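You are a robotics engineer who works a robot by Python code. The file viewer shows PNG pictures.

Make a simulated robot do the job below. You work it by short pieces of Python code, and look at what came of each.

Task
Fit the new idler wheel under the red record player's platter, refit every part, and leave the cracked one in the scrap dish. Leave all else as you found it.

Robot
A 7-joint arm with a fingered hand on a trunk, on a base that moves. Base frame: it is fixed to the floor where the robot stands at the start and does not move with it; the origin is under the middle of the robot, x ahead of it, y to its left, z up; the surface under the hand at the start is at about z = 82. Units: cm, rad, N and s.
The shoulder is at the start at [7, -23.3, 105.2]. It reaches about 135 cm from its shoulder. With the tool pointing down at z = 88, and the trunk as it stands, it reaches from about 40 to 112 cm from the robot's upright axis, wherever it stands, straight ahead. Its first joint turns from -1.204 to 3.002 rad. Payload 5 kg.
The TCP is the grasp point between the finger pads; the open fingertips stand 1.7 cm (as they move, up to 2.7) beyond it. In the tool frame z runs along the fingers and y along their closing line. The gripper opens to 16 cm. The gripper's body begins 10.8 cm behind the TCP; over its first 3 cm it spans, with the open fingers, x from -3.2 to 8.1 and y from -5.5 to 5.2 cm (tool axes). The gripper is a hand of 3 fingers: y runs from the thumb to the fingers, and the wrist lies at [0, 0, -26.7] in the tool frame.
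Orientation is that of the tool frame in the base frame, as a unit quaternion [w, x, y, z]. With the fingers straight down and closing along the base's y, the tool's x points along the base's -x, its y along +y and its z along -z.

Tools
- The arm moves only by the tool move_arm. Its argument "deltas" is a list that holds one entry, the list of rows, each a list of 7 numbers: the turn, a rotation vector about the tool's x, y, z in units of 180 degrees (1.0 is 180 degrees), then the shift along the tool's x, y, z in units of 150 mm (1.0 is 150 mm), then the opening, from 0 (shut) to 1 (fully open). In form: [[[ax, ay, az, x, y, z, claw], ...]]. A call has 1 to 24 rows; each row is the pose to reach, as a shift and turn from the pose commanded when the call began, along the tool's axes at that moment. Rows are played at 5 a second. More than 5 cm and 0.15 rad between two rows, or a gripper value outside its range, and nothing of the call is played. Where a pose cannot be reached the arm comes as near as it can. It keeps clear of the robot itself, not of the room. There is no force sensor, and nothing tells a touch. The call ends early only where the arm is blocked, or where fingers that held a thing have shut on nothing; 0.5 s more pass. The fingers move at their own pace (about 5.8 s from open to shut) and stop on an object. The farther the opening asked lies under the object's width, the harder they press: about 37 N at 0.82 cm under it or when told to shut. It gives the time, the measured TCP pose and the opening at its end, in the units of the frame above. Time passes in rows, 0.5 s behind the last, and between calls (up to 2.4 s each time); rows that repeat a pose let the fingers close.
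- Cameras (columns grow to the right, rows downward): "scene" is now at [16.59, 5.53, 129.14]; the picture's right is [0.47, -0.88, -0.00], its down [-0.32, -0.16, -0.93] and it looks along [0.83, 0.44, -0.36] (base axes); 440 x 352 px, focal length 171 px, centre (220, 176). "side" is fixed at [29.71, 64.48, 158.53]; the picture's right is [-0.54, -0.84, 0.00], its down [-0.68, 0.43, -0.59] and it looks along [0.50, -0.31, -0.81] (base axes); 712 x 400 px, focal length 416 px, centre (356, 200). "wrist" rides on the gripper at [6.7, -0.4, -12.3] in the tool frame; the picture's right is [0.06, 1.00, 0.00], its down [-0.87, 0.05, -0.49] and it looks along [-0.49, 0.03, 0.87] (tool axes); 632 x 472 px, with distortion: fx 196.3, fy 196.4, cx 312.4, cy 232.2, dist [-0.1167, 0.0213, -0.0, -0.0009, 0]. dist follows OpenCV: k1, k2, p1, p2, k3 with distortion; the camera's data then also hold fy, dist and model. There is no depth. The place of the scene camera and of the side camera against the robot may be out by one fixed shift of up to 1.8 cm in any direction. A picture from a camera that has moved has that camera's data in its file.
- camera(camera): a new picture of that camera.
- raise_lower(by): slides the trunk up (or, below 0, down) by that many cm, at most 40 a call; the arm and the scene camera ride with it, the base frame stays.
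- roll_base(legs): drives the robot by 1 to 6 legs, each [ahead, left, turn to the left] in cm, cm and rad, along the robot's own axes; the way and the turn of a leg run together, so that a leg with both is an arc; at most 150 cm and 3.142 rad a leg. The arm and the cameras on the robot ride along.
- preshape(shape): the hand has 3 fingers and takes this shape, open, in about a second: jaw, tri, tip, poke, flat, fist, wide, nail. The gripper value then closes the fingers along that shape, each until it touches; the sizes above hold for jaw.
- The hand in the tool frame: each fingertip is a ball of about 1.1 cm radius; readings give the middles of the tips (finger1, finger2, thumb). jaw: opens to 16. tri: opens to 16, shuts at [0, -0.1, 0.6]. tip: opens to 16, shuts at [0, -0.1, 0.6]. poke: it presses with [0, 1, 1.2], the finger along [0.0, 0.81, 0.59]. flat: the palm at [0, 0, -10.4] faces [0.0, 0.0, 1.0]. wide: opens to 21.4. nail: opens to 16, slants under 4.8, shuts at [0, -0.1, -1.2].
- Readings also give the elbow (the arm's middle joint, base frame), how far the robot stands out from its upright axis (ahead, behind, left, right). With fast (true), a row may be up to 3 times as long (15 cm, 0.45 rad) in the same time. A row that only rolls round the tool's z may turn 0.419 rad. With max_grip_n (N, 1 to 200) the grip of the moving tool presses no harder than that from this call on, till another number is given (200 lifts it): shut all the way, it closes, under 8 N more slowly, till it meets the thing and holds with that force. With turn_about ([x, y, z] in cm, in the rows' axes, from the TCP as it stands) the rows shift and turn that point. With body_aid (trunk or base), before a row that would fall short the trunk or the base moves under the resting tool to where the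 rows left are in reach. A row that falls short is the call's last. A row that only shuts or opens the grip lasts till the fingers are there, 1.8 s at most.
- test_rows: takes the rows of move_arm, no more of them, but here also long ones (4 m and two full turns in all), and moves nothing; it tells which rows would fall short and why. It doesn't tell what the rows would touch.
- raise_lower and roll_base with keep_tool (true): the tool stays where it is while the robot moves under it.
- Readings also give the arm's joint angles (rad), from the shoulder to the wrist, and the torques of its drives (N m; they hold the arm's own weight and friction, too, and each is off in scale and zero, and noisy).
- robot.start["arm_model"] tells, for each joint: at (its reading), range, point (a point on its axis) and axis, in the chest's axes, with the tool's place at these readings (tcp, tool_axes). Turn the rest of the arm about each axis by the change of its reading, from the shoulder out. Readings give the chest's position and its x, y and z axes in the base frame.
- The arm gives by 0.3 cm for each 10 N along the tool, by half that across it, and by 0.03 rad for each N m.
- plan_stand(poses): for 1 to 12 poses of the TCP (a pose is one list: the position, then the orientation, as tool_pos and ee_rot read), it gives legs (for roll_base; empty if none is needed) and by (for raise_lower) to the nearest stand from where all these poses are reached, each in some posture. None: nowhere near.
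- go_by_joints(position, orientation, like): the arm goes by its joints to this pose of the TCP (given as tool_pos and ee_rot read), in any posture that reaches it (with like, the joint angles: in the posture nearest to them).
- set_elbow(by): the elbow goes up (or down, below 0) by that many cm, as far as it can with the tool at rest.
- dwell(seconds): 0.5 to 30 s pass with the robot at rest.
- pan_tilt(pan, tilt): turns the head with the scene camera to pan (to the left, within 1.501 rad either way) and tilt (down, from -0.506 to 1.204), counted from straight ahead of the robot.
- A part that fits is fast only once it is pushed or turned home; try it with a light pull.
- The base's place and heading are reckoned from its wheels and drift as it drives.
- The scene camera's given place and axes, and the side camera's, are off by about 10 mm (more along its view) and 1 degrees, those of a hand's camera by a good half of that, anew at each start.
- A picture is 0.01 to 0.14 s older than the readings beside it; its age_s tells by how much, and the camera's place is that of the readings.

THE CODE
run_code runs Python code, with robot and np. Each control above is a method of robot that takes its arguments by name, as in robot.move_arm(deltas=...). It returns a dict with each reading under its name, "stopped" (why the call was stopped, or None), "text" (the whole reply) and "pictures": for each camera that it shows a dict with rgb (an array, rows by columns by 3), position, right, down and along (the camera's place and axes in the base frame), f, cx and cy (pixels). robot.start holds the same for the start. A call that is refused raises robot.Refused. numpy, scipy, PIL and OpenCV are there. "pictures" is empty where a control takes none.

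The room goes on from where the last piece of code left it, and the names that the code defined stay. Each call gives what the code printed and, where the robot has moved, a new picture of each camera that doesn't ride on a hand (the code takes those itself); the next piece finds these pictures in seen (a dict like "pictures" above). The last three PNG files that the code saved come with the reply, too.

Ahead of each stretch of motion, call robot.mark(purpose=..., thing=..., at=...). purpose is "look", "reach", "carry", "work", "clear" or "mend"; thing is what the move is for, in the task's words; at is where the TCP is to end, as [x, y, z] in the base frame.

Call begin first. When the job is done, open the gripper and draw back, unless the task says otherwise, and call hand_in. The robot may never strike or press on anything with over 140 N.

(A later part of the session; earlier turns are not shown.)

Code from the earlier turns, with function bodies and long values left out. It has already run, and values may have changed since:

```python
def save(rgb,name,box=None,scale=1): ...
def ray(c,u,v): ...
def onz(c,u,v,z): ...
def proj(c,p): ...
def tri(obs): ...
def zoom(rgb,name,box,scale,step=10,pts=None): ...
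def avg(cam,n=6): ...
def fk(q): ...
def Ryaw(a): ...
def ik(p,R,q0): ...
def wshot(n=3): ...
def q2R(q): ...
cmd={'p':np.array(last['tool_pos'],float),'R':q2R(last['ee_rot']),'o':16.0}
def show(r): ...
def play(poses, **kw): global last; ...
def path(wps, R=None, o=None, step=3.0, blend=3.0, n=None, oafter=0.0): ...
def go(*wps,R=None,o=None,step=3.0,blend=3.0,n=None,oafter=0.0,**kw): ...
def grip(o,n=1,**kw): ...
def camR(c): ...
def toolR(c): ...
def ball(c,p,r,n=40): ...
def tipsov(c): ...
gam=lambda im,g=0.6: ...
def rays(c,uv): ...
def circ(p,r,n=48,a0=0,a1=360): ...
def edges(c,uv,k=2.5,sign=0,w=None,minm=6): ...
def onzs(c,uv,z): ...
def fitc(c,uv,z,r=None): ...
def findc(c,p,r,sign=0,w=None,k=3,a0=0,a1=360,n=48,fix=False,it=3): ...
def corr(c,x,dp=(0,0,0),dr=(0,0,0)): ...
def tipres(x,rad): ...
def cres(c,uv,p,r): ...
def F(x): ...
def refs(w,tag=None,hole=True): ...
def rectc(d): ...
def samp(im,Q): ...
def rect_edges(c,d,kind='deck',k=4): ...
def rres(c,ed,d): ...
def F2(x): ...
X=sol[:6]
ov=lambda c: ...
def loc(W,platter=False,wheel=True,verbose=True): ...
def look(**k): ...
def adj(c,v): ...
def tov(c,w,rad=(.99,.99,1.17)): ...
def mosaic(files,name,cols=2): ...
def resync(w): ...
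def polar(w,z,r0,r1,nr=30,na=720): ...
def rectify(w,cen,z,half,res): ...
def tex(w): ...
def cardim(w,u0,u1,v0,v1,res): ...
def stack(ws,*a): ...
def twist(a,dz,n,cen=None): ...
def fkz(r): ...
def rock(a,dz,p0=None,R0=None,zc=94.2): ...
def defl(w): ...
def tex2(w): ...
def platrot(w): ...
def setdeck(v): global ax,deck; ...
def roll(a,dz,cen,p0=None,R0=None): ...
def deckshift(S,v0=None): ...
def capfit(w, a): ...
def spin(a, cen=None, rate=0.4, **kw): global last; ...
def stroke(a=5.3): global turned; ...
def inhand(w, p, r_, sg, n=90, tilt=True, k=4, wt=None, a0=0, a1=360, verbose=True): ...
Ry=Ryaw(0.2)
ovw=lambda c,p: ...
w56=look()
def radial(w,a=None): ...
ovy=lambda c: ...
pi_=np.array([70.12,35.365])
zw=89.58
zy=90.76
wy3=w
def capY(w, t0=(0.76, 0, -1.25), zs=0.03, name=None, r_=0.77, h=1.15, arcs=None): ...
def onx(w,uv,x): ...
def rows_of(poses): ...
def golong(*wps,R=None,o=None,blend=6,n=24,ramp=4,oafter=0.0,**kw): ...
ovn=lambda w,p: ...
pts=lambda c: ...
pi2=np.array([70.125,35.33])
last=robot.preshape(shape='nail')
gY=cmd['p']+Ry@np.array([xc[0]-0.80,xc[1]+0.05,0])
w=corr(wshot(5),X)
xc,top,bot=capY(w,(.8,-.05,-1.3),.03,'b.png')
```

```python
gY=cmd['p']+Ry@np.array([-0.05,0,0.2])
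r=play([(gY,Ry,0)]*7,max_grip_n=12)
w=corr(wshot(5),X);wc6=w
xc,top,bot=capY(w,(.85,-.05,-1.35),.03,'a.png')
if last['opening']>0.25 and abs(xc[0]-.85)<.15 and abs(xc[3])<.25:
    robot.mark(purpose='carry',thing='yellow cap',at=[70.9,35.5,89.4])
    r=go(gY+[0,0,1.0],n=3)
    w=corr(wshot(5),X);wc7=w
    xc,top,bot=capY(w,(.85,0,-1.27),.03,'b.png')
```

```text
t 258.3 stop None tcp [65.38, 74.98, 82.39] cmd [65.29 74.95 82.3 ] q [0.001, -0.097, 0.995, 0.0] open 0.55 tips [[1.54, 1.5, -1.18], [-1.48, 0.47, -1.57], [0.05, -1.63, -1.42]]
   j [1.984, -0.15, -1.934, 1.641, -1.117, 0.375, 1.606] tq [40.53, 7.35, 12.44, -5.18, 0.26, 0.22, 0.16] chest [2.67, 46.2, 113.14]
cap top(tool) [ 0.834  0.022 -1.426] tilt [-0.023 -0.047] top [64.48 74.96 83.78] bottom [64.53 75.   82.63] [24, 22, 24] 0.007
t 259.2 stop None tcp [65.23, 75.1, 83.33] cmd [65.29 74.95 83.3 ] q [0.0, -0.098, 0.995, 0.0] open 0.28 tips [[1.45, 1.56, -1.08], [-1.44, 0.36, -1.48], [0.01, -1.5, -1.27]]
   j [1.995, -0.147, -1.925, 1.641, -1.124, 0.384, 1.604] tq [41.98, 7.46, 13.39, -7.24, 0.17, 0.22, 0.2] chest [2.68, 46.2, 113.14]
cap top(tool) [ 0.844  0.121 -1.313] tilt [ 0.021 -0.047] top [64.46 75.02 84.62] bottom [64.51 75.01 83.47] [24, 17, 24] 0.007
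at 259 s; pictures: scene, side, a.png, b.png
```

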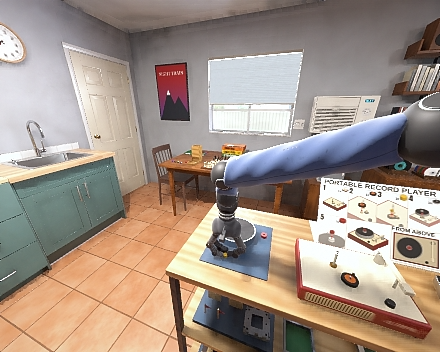

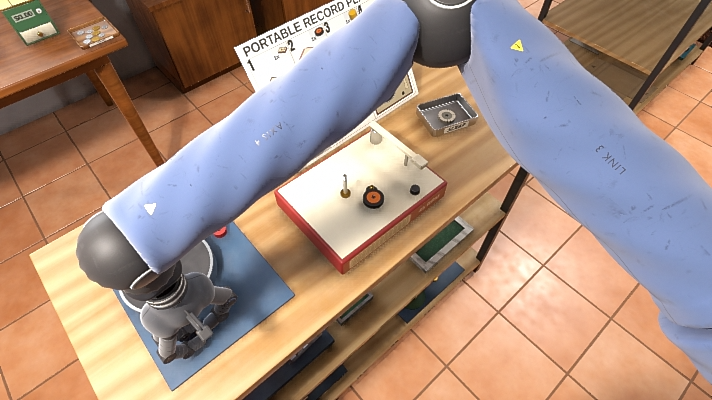

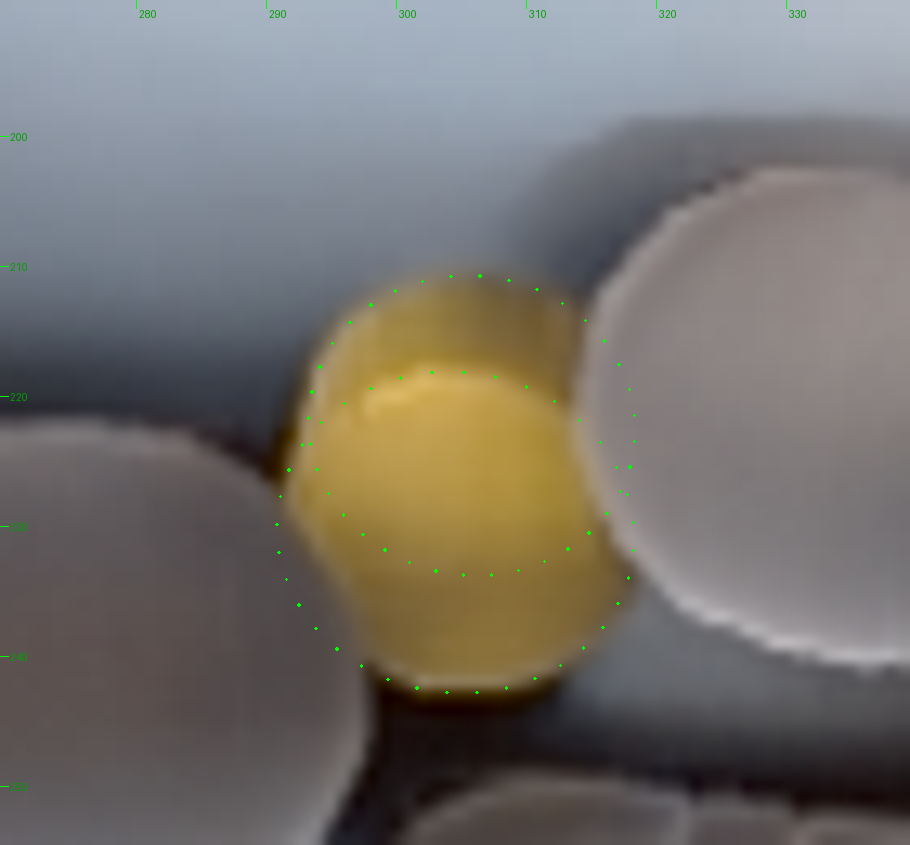

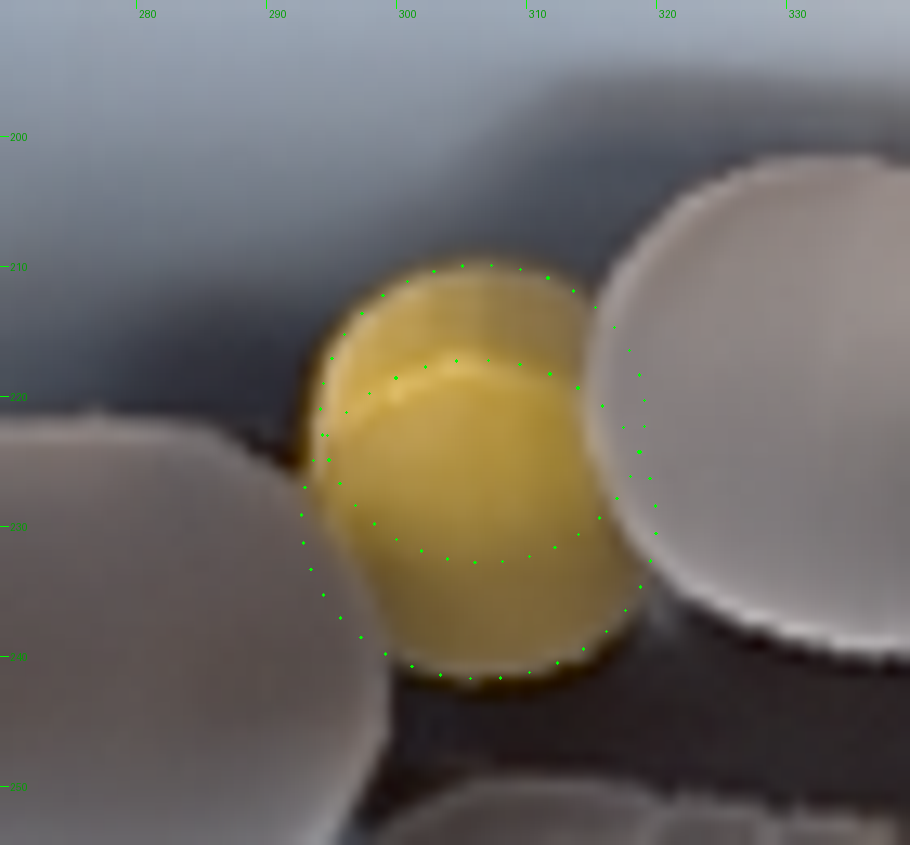

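```python
capB=np.array([70.135,35.33,89.61])
hP=capB+[0,0.06,1.25]-Ry@np.array([0.79,0.10,-0.16])
print(hP)
r=go([65.4,74,94],[70.6,37.5,94.5],hP,step=4.0,blend=5)
w=look(wheel=False);defl(w);wc8=w
xc,top,bot=capY(w,(.85,0.1,-1.31),.03,'b.png')
zoom(gam(w['rgb']),'a.png',(230,140,390,270),6,10,ovn(w,[*pi2,zw]))
```

```text
[70.92911953 35.44894211 90.7       ]
t 264.1 stop None tcp [70.71, 35.51, 90.8] cmd [70.93 35.45 90.7 ] q [0.001, -0.098, 0.995, -0.002] open 0.28 tips [[1.45, 1.56, -1.08], [-1.44, 0.36, -1.48], [0.01, -1.5, -1.27]]
   j [2.161, 0.501, -2.07, 1.998, -1.189, 0.379, 1.244] tq [40.33, -4.3, 14.99, -7.89, 0.15, 0.05, 0.26] chest [2.5, 45.92, 113.21]
loc [70.86 35.53 90.81] rot [-0.0025 -0.0015  0.1976] v [-0.007 -0.073 -0.018 -0.001  0.     0.   ] [40, 13, 3, 8] 0 res 0.006
   loc-cmd [-0.07  0.08  0.11]
  defl tool: rot [ 0.0026 -0.0012  0.0024] pos [ 0.05  0.09 -0.11]
cap top(tool) [ 0.445  0.08  -0.598] tilt [0.025 0.049] top [70.41 35.52 91.41] bottom [70.36 35.48 90.26] [24, 19, 24] 0.013
at 264 s; pictures: scene, side, b.png, a.png
```

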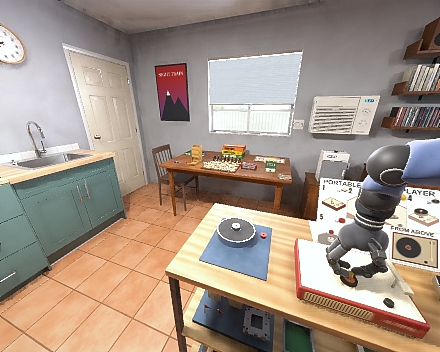

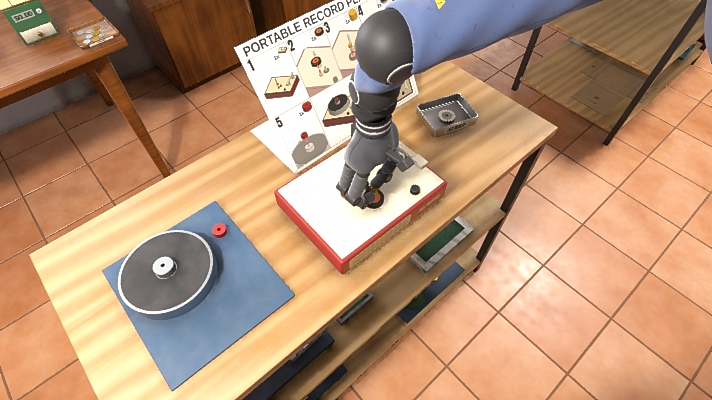

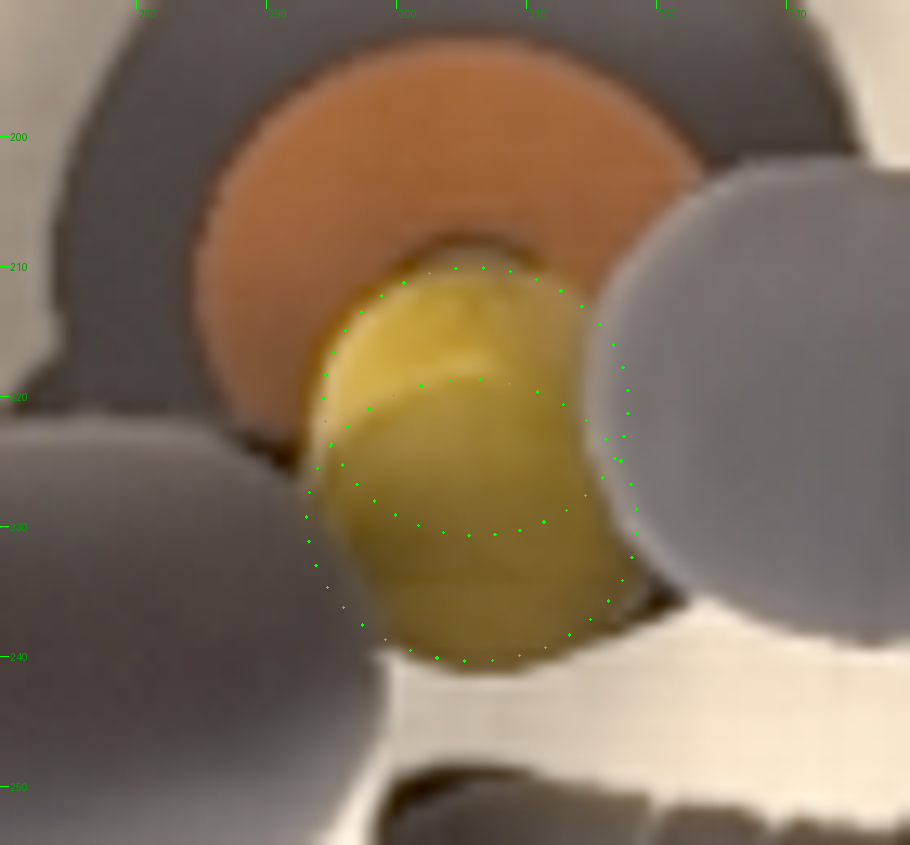

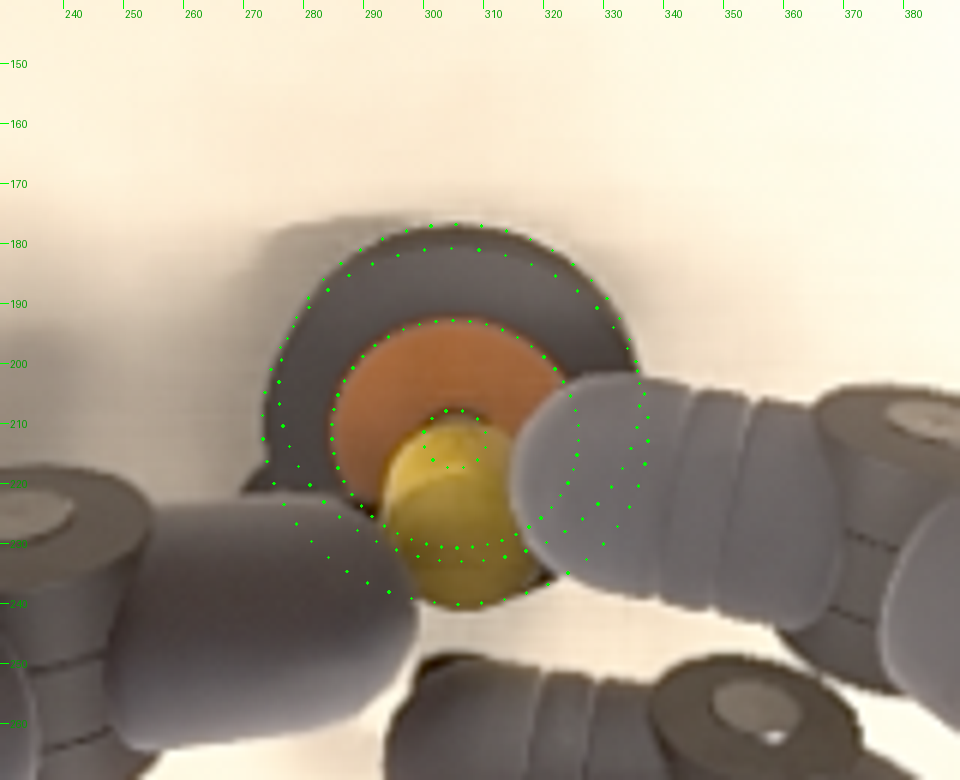

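```python
arcsO=[(1.15,-85,35,-1,[-.3,1,-.7]),(0,-65,35,0,None),(0,150,195,0,None)]
xc,top,bot=capY(w,(.85,0.1,-1.30),.002,'b.png',arcs=arcsO)
sP=cmd['p']+[0.06,-0.14,0]
robot.mark(purpose='work',thing='yellow cap',at=[float(sP[0]),float(sP[1]),89.4])
r=play([(sP+[0,0,dz],Ry,0) for dz in (-.15,-.35,-.6,-.85)])
w=look(wheel=False);defl(w);wc9=w
xc,top,bot=capY(w,(.85,0.1,-1.30),.002,'a.png',arcs=arcsO)
```

```text
cap top(tool) [ 0.784  0.11  -1.299] tilt [0.007 0.042] top [70.07 35.48 92.11] bottom [70.03 35.46 90.96] [24, 19, 24] 0.021
t 265.2 stop None tcp [70.8, 35.55, 90.04] cmd [70.99 35.31 89.85] q [0.001, -0.098, 0.995, -0.002] open 0.28 tips [[1.45, 1.56, -1.08], [-1.44, 0.36, -1.48], [0.01, -1.5, -1.27]]
   j [2.15, 0.504, -2.073, 2.0, -1.185, 0.367, 1.243] tq [40.25, -2.68, 14.28, -6.99, 0.15, -0.49, 0.35] chest [2.5, 45.92, 113.21]
loc [70.92 35.4  90.05] rot [-0.0025 -0.0018  0.1978] v [-0.071 -0.07   0.137 -0.002  0.    -0.001] [40, 13, 1, 11] 0 res 0.006
   loc-cmd [-0.07  0.09  0.2 ]
  defl tool: rot [ 0.0027 -0.0015  0.0022] pos [ 0.05  0.1  -0.2 ]
cap top(tool) [ 0.818  0.142 -1.3  ] tilt [ 0.056 -0.003] top [70.09 35.38 91.35] bottom [70.11 35.32 90.2 ] [24, 22, 24] 0.011
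at 265 s; pictures: scene, side, b.png, a.png
```

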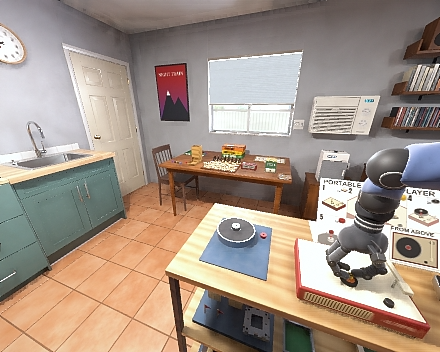

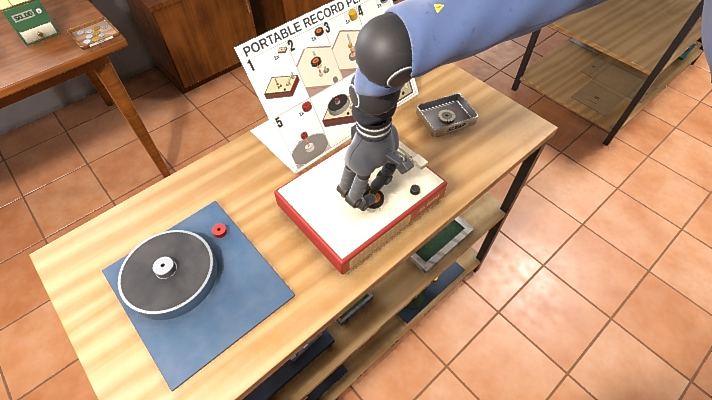

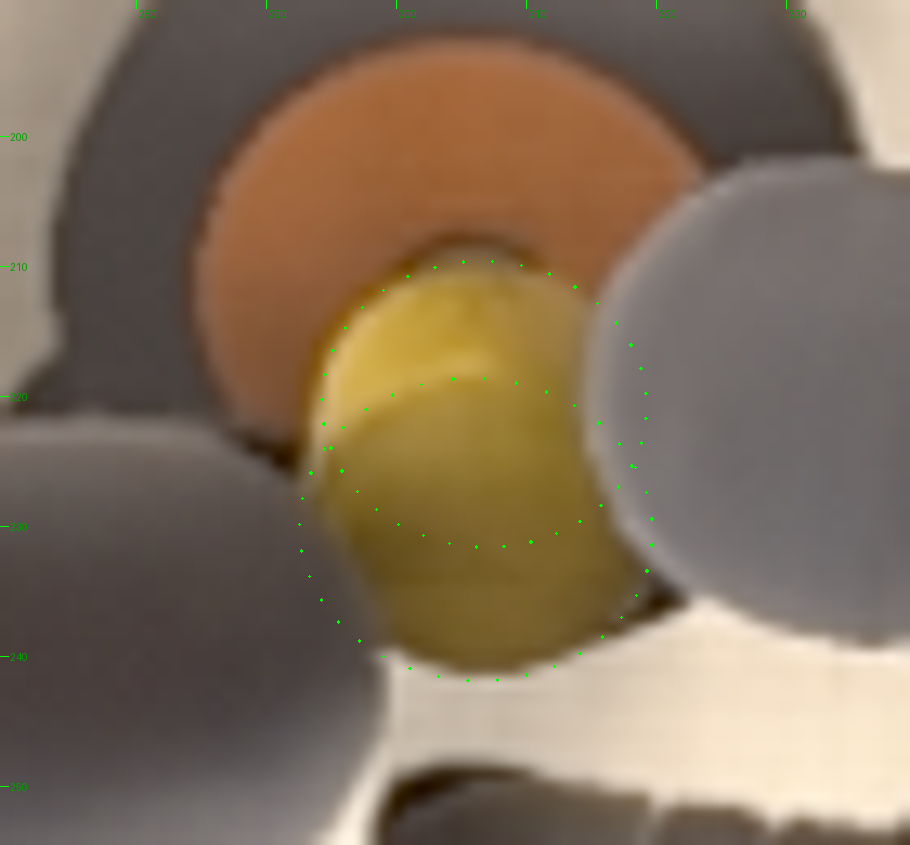

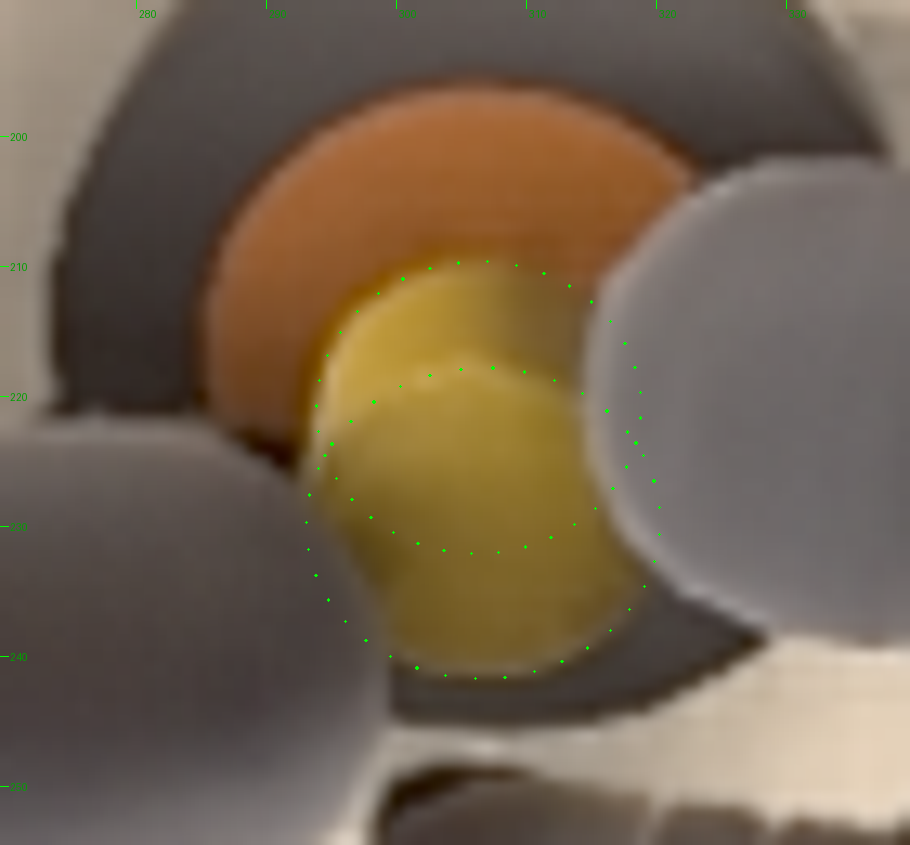

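```python
sP=cmd['p']+[0.01,-0.01,0];sP[2]=88.8
r=go(sP,n=5)
w=look(wheel=False);defl(w);wc10=w
xc,top,bot=capY(w,(.85,0.1,w['tcpc'][2]-zy),.002,'a.png',arcs=arcsO)
zoom(gam(w['rgb']),'b.png',(270,190,340,255),13,10,ovy(w))
```

```text
t 266.6 stop None tcp [70.92, 35.62, 89.35] cmd [71.  35.3 88.8] q [0.001, -0.098, 0.995, -0.001] open 0.45 tips [[1.54, 1.36, -1.37], [-1.44, 0.36, -1.48], [0.01, -1.39, -1.49]]
   j [2.138, 0.503, -2.075, 1.998, -1.182, 0.356, 1.243] tq [34.64, -4.73, 11.29, -5.41, 0.47, -0.64, 0.2] chest [2.46, 45.92, 113.28]
loc [70.93 35.48 89.36] rot [-0.0023 -0.0023  0.1977] v [-0.146  0.024 -0.015 -0.001  0.    -0.001] [40, 12, 0, 16] 0 res 0.004
   loc-cmd [-0.07  0.18  0.56]
  defl tool: rot [ 0.0025 -0.0021  0.0023] pos [ 0.03  0.19 -0.56]
cap top(tool) [ 0.73   0.111 -1.401] tilt [ 0.097 -0.021] top [70.19 35.45 90.76] bottom [70.24 35.34 89.61] [22, 21, 24] 0.019
at 267 s; pictures: scene, side, a.png, b.png
```

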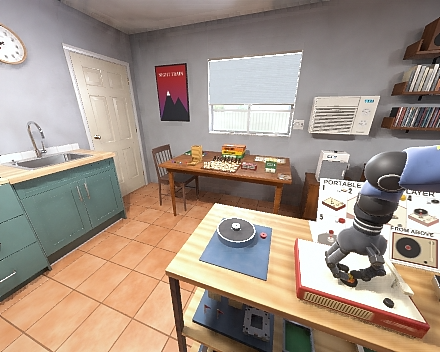

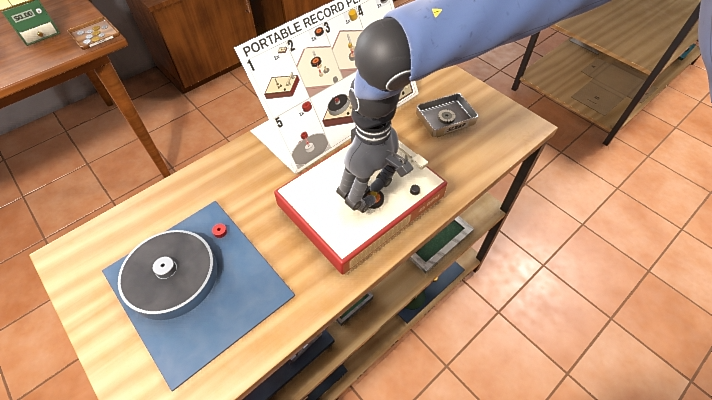

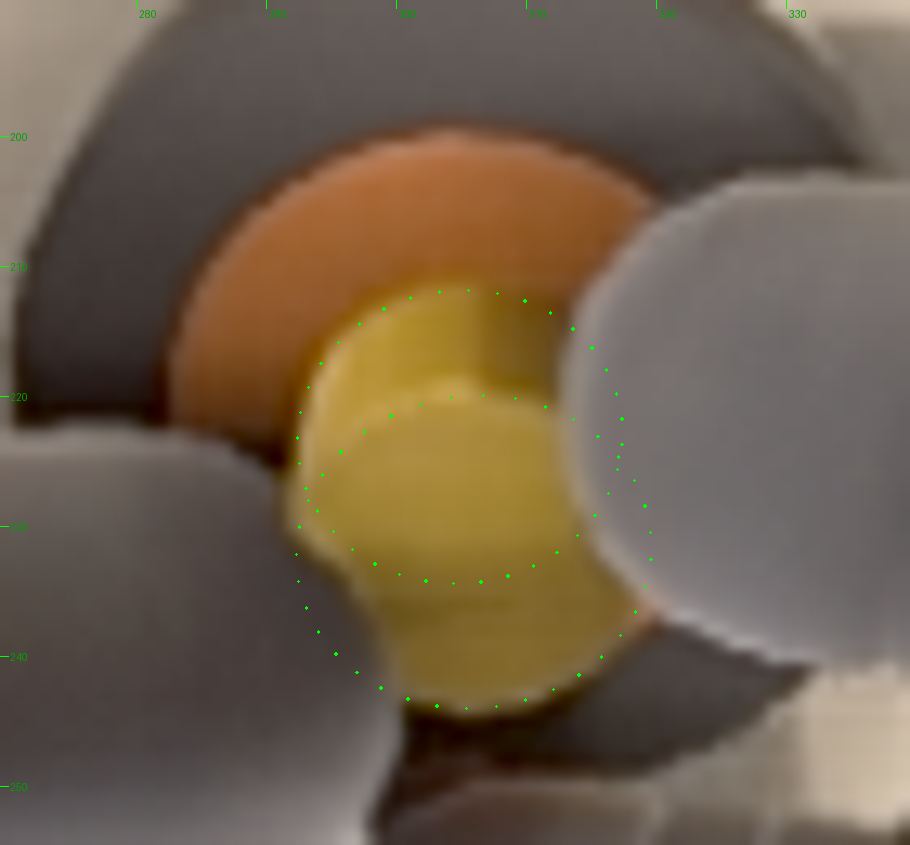

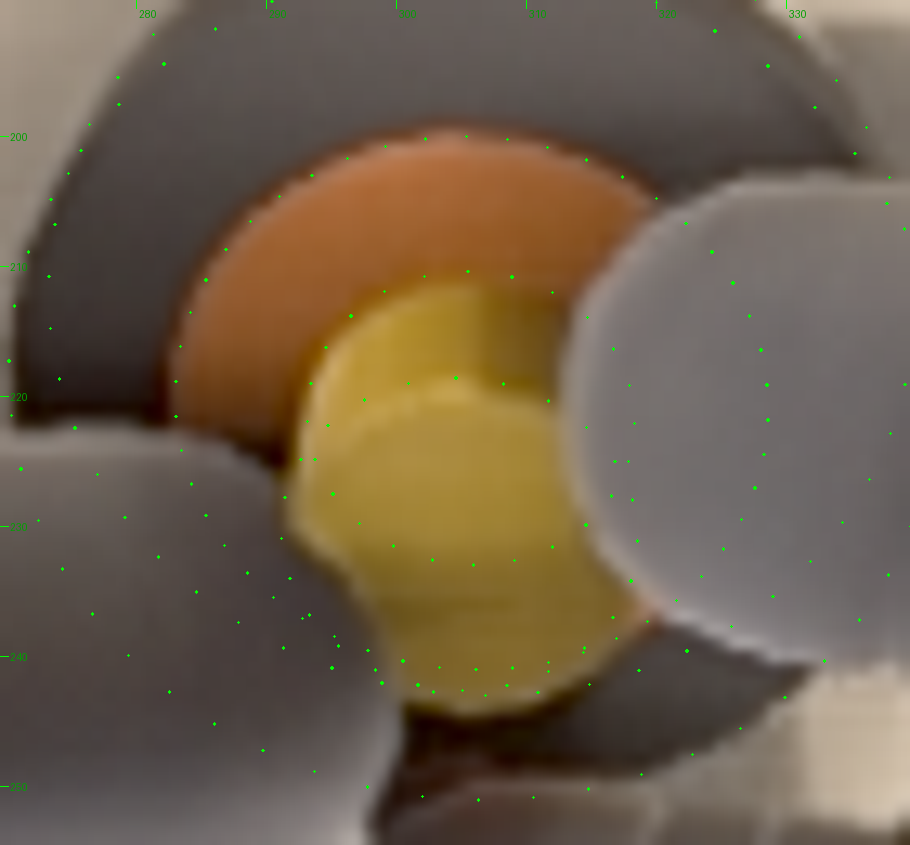

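```python
sP=cmd['p']+[0.0,0.04,-0.5]
r=go(sP,n=3,max_grip_n=20)
w=look(wheel=False);defl(w);wc11=w
xc,top,bot=capY(w,(.8,0.0,w['tcpc'][2]-zy),.002,'a.png',arcs=arcsO)
zoom(gam(w['rgb']),'b.png',(270,190,340,255),13,10,ovy(w))
```

```text
t 267.4 stop None tcp [70.87, 35.46, 89.19] cmd [71.   35.34 88.3 ] q [0.001, -0.098, 0.995, -0.001] open 0.39 tips [[1.54, 1.36, -1.37], [-1.48, 0.02, -1.62], [0.02, -1.28, -1.5]]
   j [2.135, 0.503, -2.075, 1.995, -1.182, 0.354, 1.241] tq [30.28, -5.14, 8.3, -4.69, 1.06, -1.06, 0.18] chest [2.42, 45.94, 113.23]
loc [70.96 35.47 89.25] rot [-0.0007 -0.0003  0.1974] v [-0.043  0.014  0.097 -0.     0.    -0.001] [40, 12, 0, 16] 0 res 0.007
   loc-cmd [-0.04  0.13  0.95]
  defl tool: rot [ 0.0008 -0.0003  0.0026] pos [ 0.02  0.14 -0.95]
cap top(tool) [ 0.766  0.146 -1.512] tilt [ 0.124 -0.01 ] top [70.18 35.46 90.76] bottom [70.22 35.32 89.62] [24, 21, 24] 0.015
at 267 s; pictures: scene, side, a.png, b.png
```

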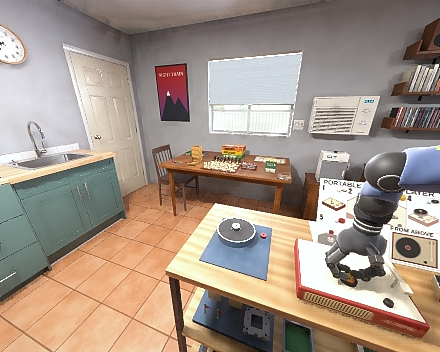

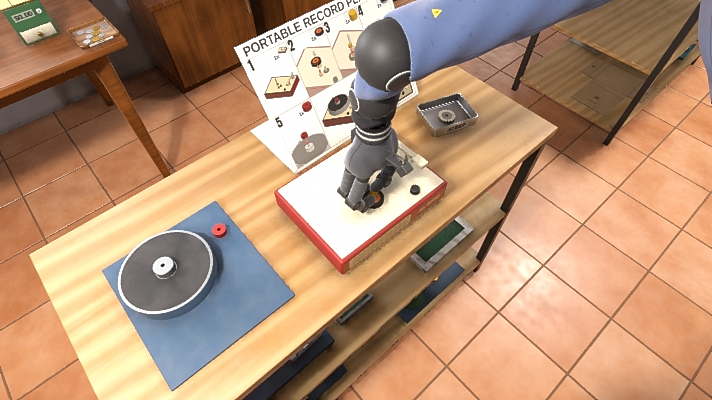

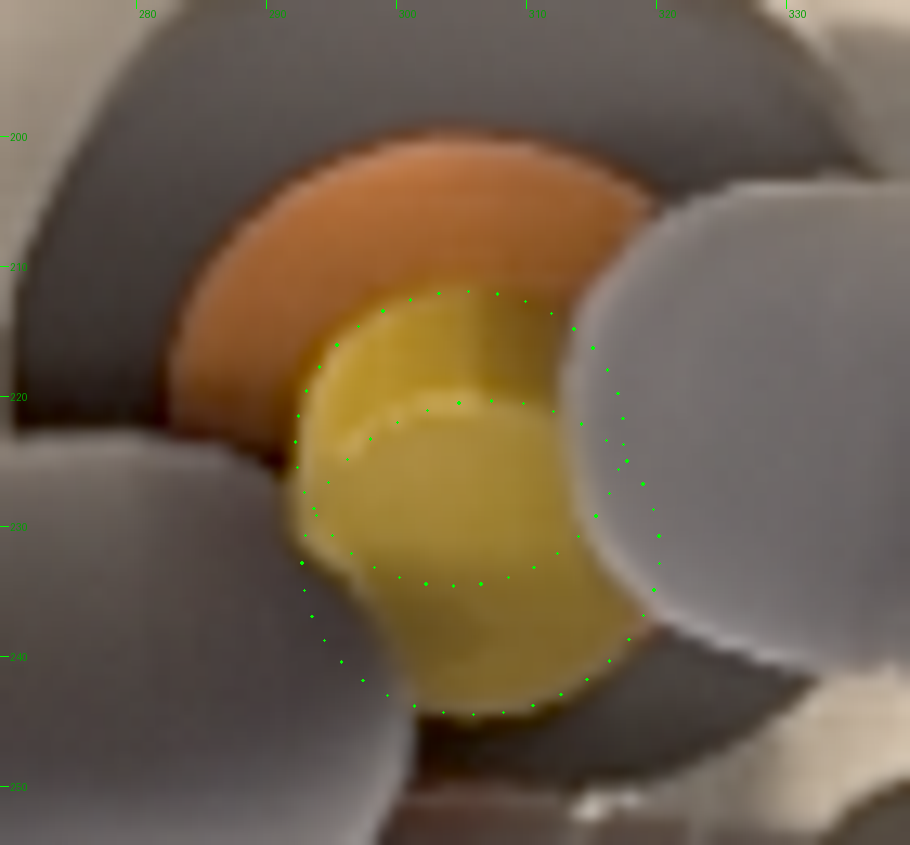

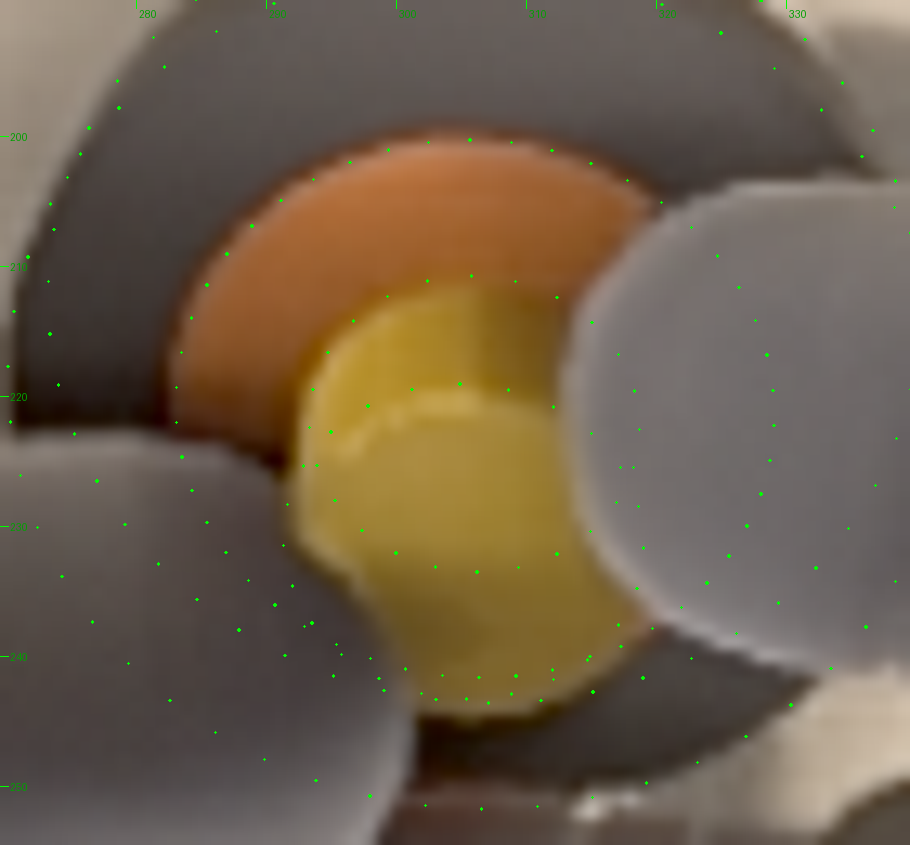

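```python
gP=cmd['p'].copy();gP[2]=89.35
robot.mark(purpose='work',thing='yellow cap',at=[70.8,35.7,90.3])
r=play([(gP-[0,0,.5],Ry,1.6),(gP,Ry,1.6),(gP,Ry,1.6),(gP,Ry,1.6)])
w=look(wheel=False);defl(w);wc12=w
xc,top,bot=capY(w,(.8,0.0,w['tcpc'][2]-zy),.002,'a.png',arcs=arcsO)
zoom(gam(w['rgb']),'b.png',(270,190,340,255),13,10,ovy(w))
```

```text
t 268.6 stop None tcp [70.95, 35.46, 89.44] cmd [71.   35.34 89.35] q [0.001, -0.098, 0.995, -0.002] open 1.51 tips [[1.52, 2.03, -1.22], [-1.53, 1.63, -1.23], [0.01, -2.03, -1.37]]
   j [2.14, 0.504, -2.07, 2.0, -1.187, 0.356, 1.243] tq [40.1, -4.43, 14.29, -5.75, 0.22, 0.07, 0.25] chest [2.54, 45.82, 113.1]
loc [70.96 35.45 89.53] rot [-0.002  -0.0031  0.1974] v [-0.131  0.008  0.047 -0.     0.     0.001] [40, 13, 2, 12] 0 res 0.007
   loc-cmd [-0.04  0.11  0.18]
  defl tool: rot [ 0.0023 -0.0029  0.0026] pos [ 0.02  0.12 -0.18]
cap top(tool) [ 0.788  0.07  -1.233] tilt [-0.004 -0.03 ] top [70.17 35.37 90.76] bottom [70.21 35.38 89.61] [24, 20, 24] 0.017
at 269 s; pictures: scene, side, a.png, b.png
```

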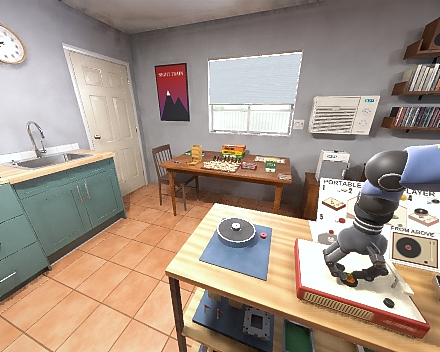

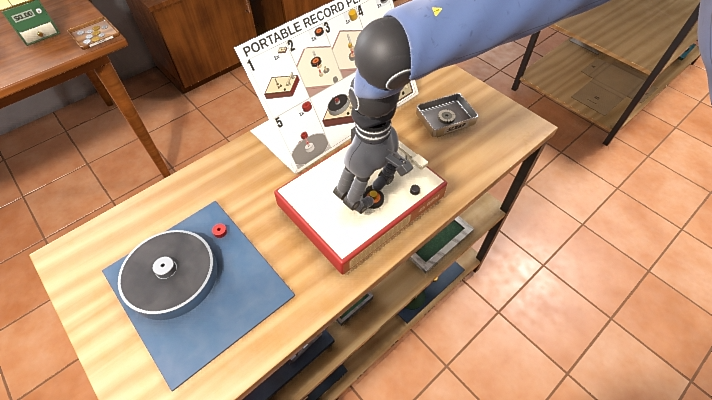

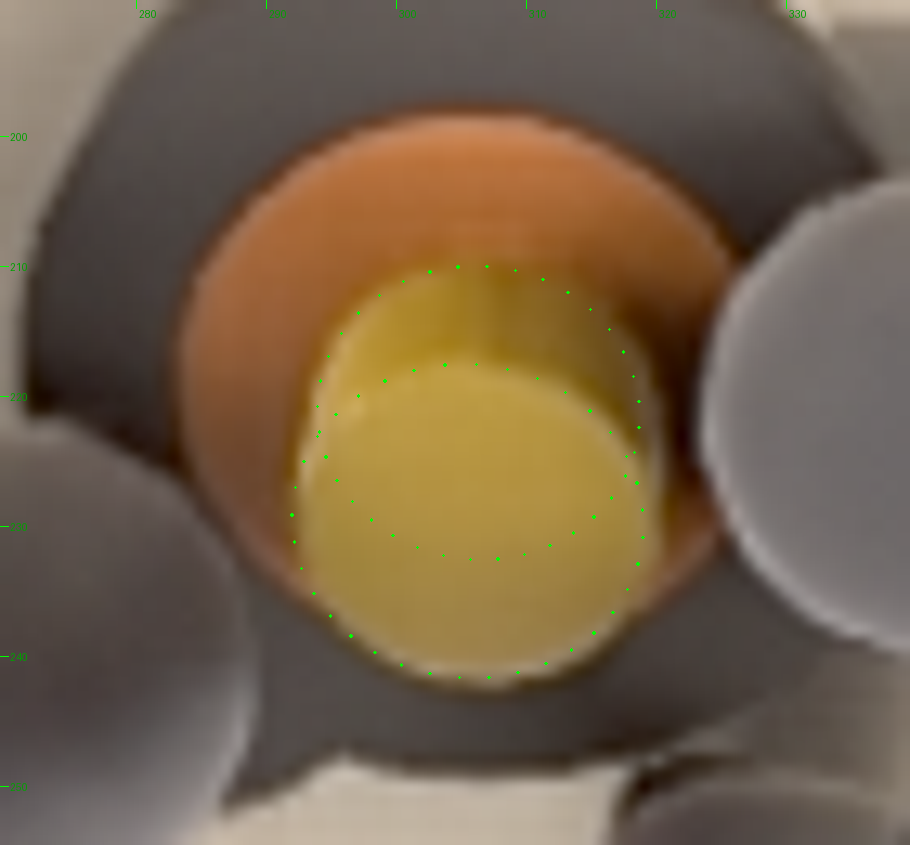

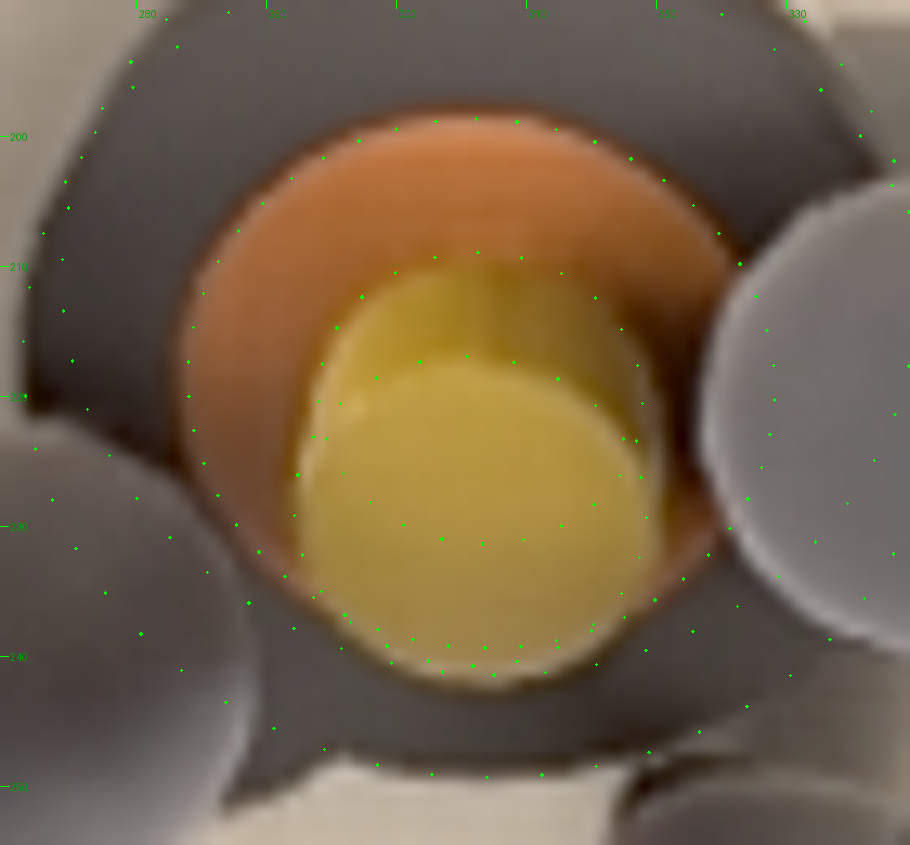

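```python
pP=gP+Ry@np.array([0.12,0.36,0]);pP[2]=91.0
ps=[(gP+[0,0,.5],Ry,1.6),((gP+pP)/2+[0,0,.5],Ry,1.6)]+[(pP,Ry,0)]*6+[(pP-[0,0,.25],Ry,0)]
r=play(ps,max_grip_n=20)
w=look(wheel=False);defl(w);print('post in tool',w['Rt'].T@(np.r_[pi2,zy]-w['tcpc']))
```

```text
t 270.9 stop None tcp [70.75, 35.71, 90.9] cmd [70.81 35.67 90.75] q [0.001, -0.098, 0.995, -0.002] open 0.0 tips [[1.44, 0.65, -1.18], [-1.55, 0.65, -1.16], [0.01, -0.73, -1.41]]
   j [2.162, 0.499, -2.068, 2.0, -1.189, 0.382, 1.248] tq [40.39, -3.27, 15.26, -7.12, 0.09, 0.07, 0.28] chest [2.5, 45.85, 113.21]
loc [70.79 35.75 90.95] rot [-0.0019 -0.0006  0.1976] v [ 0.005 -0.12   0.031 -0.    -0.    -0.001] [38, 7, 3, 11] 0 res 0.006
   loc-cmd [-0.02  0.09  0.2 ]
  defl tool: rot [ 0.002  -0.0004  0.0024] pos [ 0.    0.09 -0.2 ]
post in tool [ 0.73765908 -0.28325846  0.19202064]
at 271 s; pictures: scene, side
```

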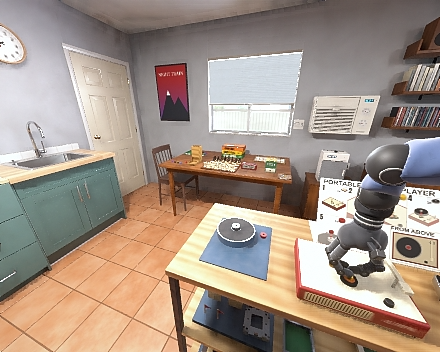

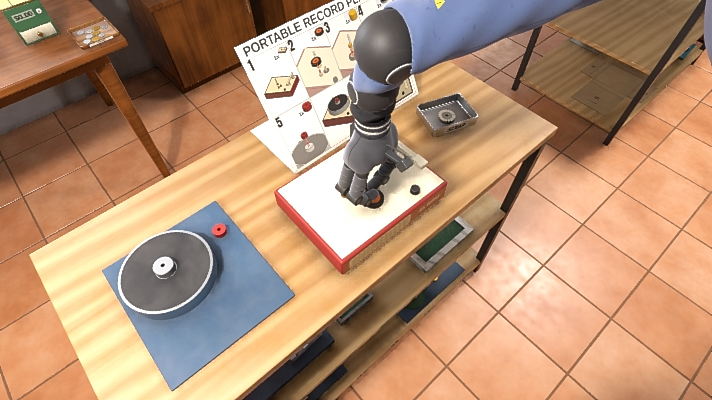

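```python
pP=cmd['p']+Ry@np.array([0,-0.14,0])
r=play([(np.r_[pP[:2],z],Ry,0) for z in (90.65,90.4,90.05,89.7,89.45,89.4)])
w=look(wheel=False);defl(w);print('post in tool',w['Rt'].T@(np.r_[pi2,zy]-w['tcpc']));wc13=w
print('tips z',(w['tcpc']+w['tips']@w['Rt'].T).round(2))
zoom(gam(w['rgb']),'b.png',(270,190,340,255),13,10,ovy(w))
```

```text
t 272.2 stop None tcp [70.79, 35.71, 90.17] cmd [70.84 35.53 89.4 ] q [0.001, -0.097, 0.995, -0.002] open 0.0 tips [[1.53, 0.38, -1.5], [-1.49, 0.31, -1.3], [0.0, -0.58, -1.75]]
   j [2.15, 0.501, -2.068, 2.0, -1.187, 0.368, 1.248] tq [32.01, -4.74, 7.57, -3.81, 0.0, -0.35, 0.13] chest [2.56, 45.99, 113.17]
loc [70.75 35.72 90.24] rot [-0.0006 -0.0013  0.197 ] v [-0.045  0.065 -0.031  0.001  0.    -0.001] [40, 13, 0, 13] 0 res 0.006
   loc-cmd [-0.09  0.19  0.84]
  defl tool: rot [ 0.0007 -0.0012  0.003 ] pos [ 0.05  0.21 -0.84]
post in tool [ 0.68832168 -0.26296708 -0.5227419 ]
tips z [[69.17 35.8  91.74]
 [72.15 36.32 91.54]
 [70.86 35.15 91.99]]
at 272 s; pictures: scene, side, b.png
```

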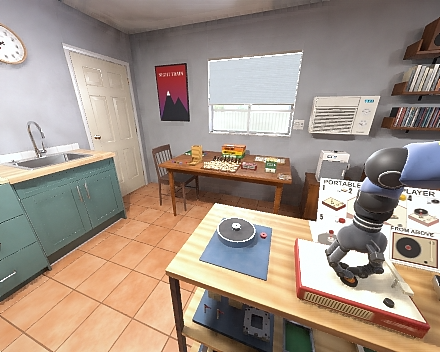

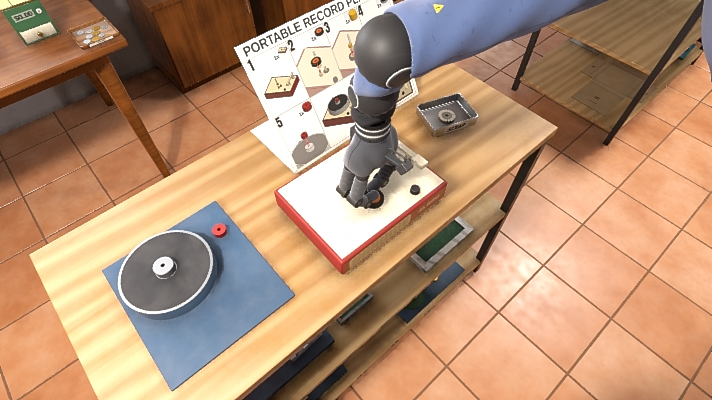

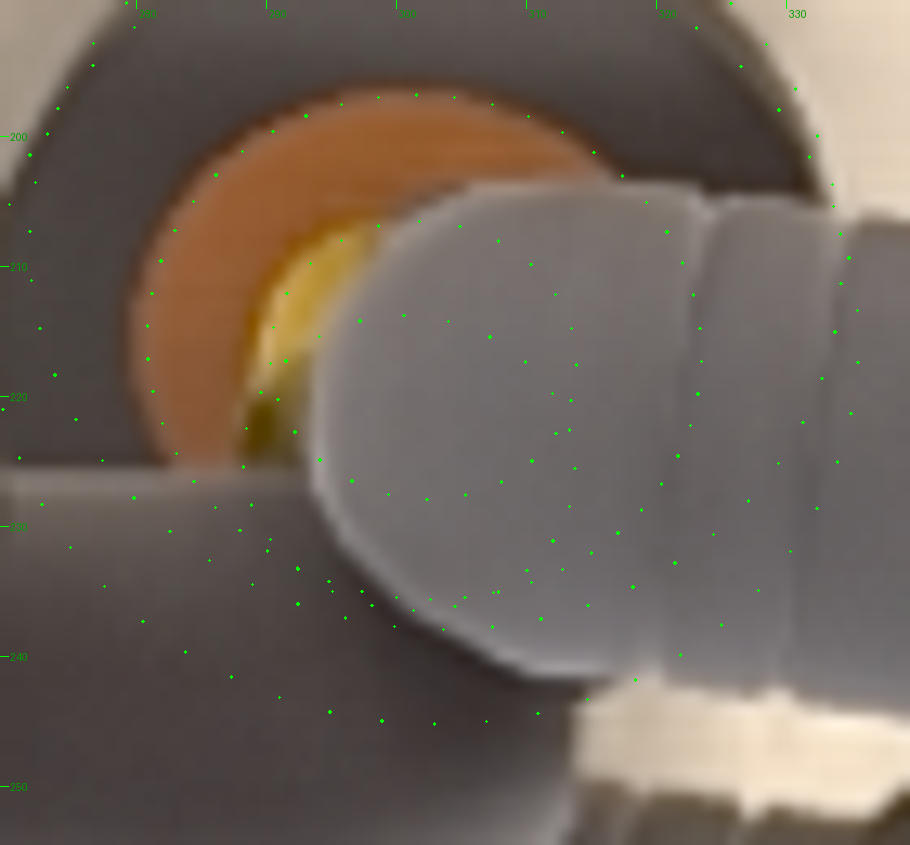

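```python
r=play([(np.r_[pP[:2],z],Ry,0) for z in (89.15,89.15,89.7,90.4,90.7)])
r=grip(1.7,1)
gP2=gP+[-0.04,0.03,-0.05]
r=go(gP2+[0,0,1.1],gP2,n=4,blend=.3)
w=look(wheel=False);defl(w);wc14=w
xc,top,bot=capY(w,(.8,0.0,w['tcpc'][2]-zy),.002,'a.png',arcs=arcsO)
zoom(gam(w['rgb']),'b.png',(270,190,340,255),13,10,ovy(w))
def topc(w):
    p,rr,e,res=findc(w,[*pi_,zy],.77,-1,n=48,k=2.5);print('top circle',p.round(3),round(rr,3),len(e),res.round(3))
for k in (wy3,w56,wc12,wc14): topc(k)
```

```text
t 273.7 stop None tcp [70.78, 35.6, 90.76] cmd [70.84 35.53 90.7 ] q [0.002, -0.098, 0.995, -0.002] open 0.0 tips [[1.52, 0.43, -1.26], [-1.52, 0.42, -1.29], [-0.06, -0.64, -1.53]]
   j [2.155, 0.503, -2.061, 2.0, -1.196, 0.377, 1.244] tq [39.71, -4.63, 13.65, -8.16, 0.14, 0.05, 0.24] chest [2.6, 46.04, 113.16]
t 274.8 stop None tcp [70.79, 35.61, 90.75] cmd [70.84 35.53 90.7 ] q [0.002, -0.098, 0.995, -0.002] open 1.52 tips [[1.5, 1.86, -1.06], [-1.5, 1.9, -1.06], [0.03, -2.07, -1.26]]
   j [2.155, 0.503, -2.061, 2.0, -1.196, 0.377, 1.244] tq [39.61, -4.52, 13.73, -6.55, 0.23, 0.01, 0.36] chest [2.6, 46.04, 113.17]
t 276.0 stop None tcp [70.86, 35.52, 89.48] cmd [70.96 35.37 89.3 ] q [0.002, -0.098, 0.995, -0.002] open 1.56 tips [[1.44, 1.92, -1.21], [-1.5, 1.9, -1.06], [0.03, -2.07, -1.26]]
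   j [2.143, 0.501, -2.077, 2.0, -1.178, 0.358, 1.246] tq [39.79, -4.03, 13.83, -6.43, -0.04, 0.28, 0.24] chest [2.51, 45.97, 113.16]
loc [70.93 35.53 89.51] rot [-0.0016  0.0001  0.198 ] v [ 0.075  0.061  0.036  0.    -0.    -0.001] [40, 12, 0, 10] 0 res 0.006
   loc-cmd [-0.03  0.16  0.21]
  defl tool: rot [0.0016 0.0002 0.002 ] pos [-0.01  0.16 -0.21]
cap top(tool) [ 0.863 -0.056 -1.248] tilt [-0.018 -0.035] top [70.1  35.31 90.76] bottom [70.13 35.33 89.61] [24, 22, 24] 0.007
top circle [70.098 35.336 90.76 ] 0.789 45 0.018
top circle [70.112 35.343 90.76 ] 0.783 48 0.014
top circle [70.172 35.406 90.76 ] 0.797 45 0.012
top circle [70.099 35.341 90.76 ] 0.787 42 0.013
at 276 s; pictures: scene, side, a.png, b.png
```

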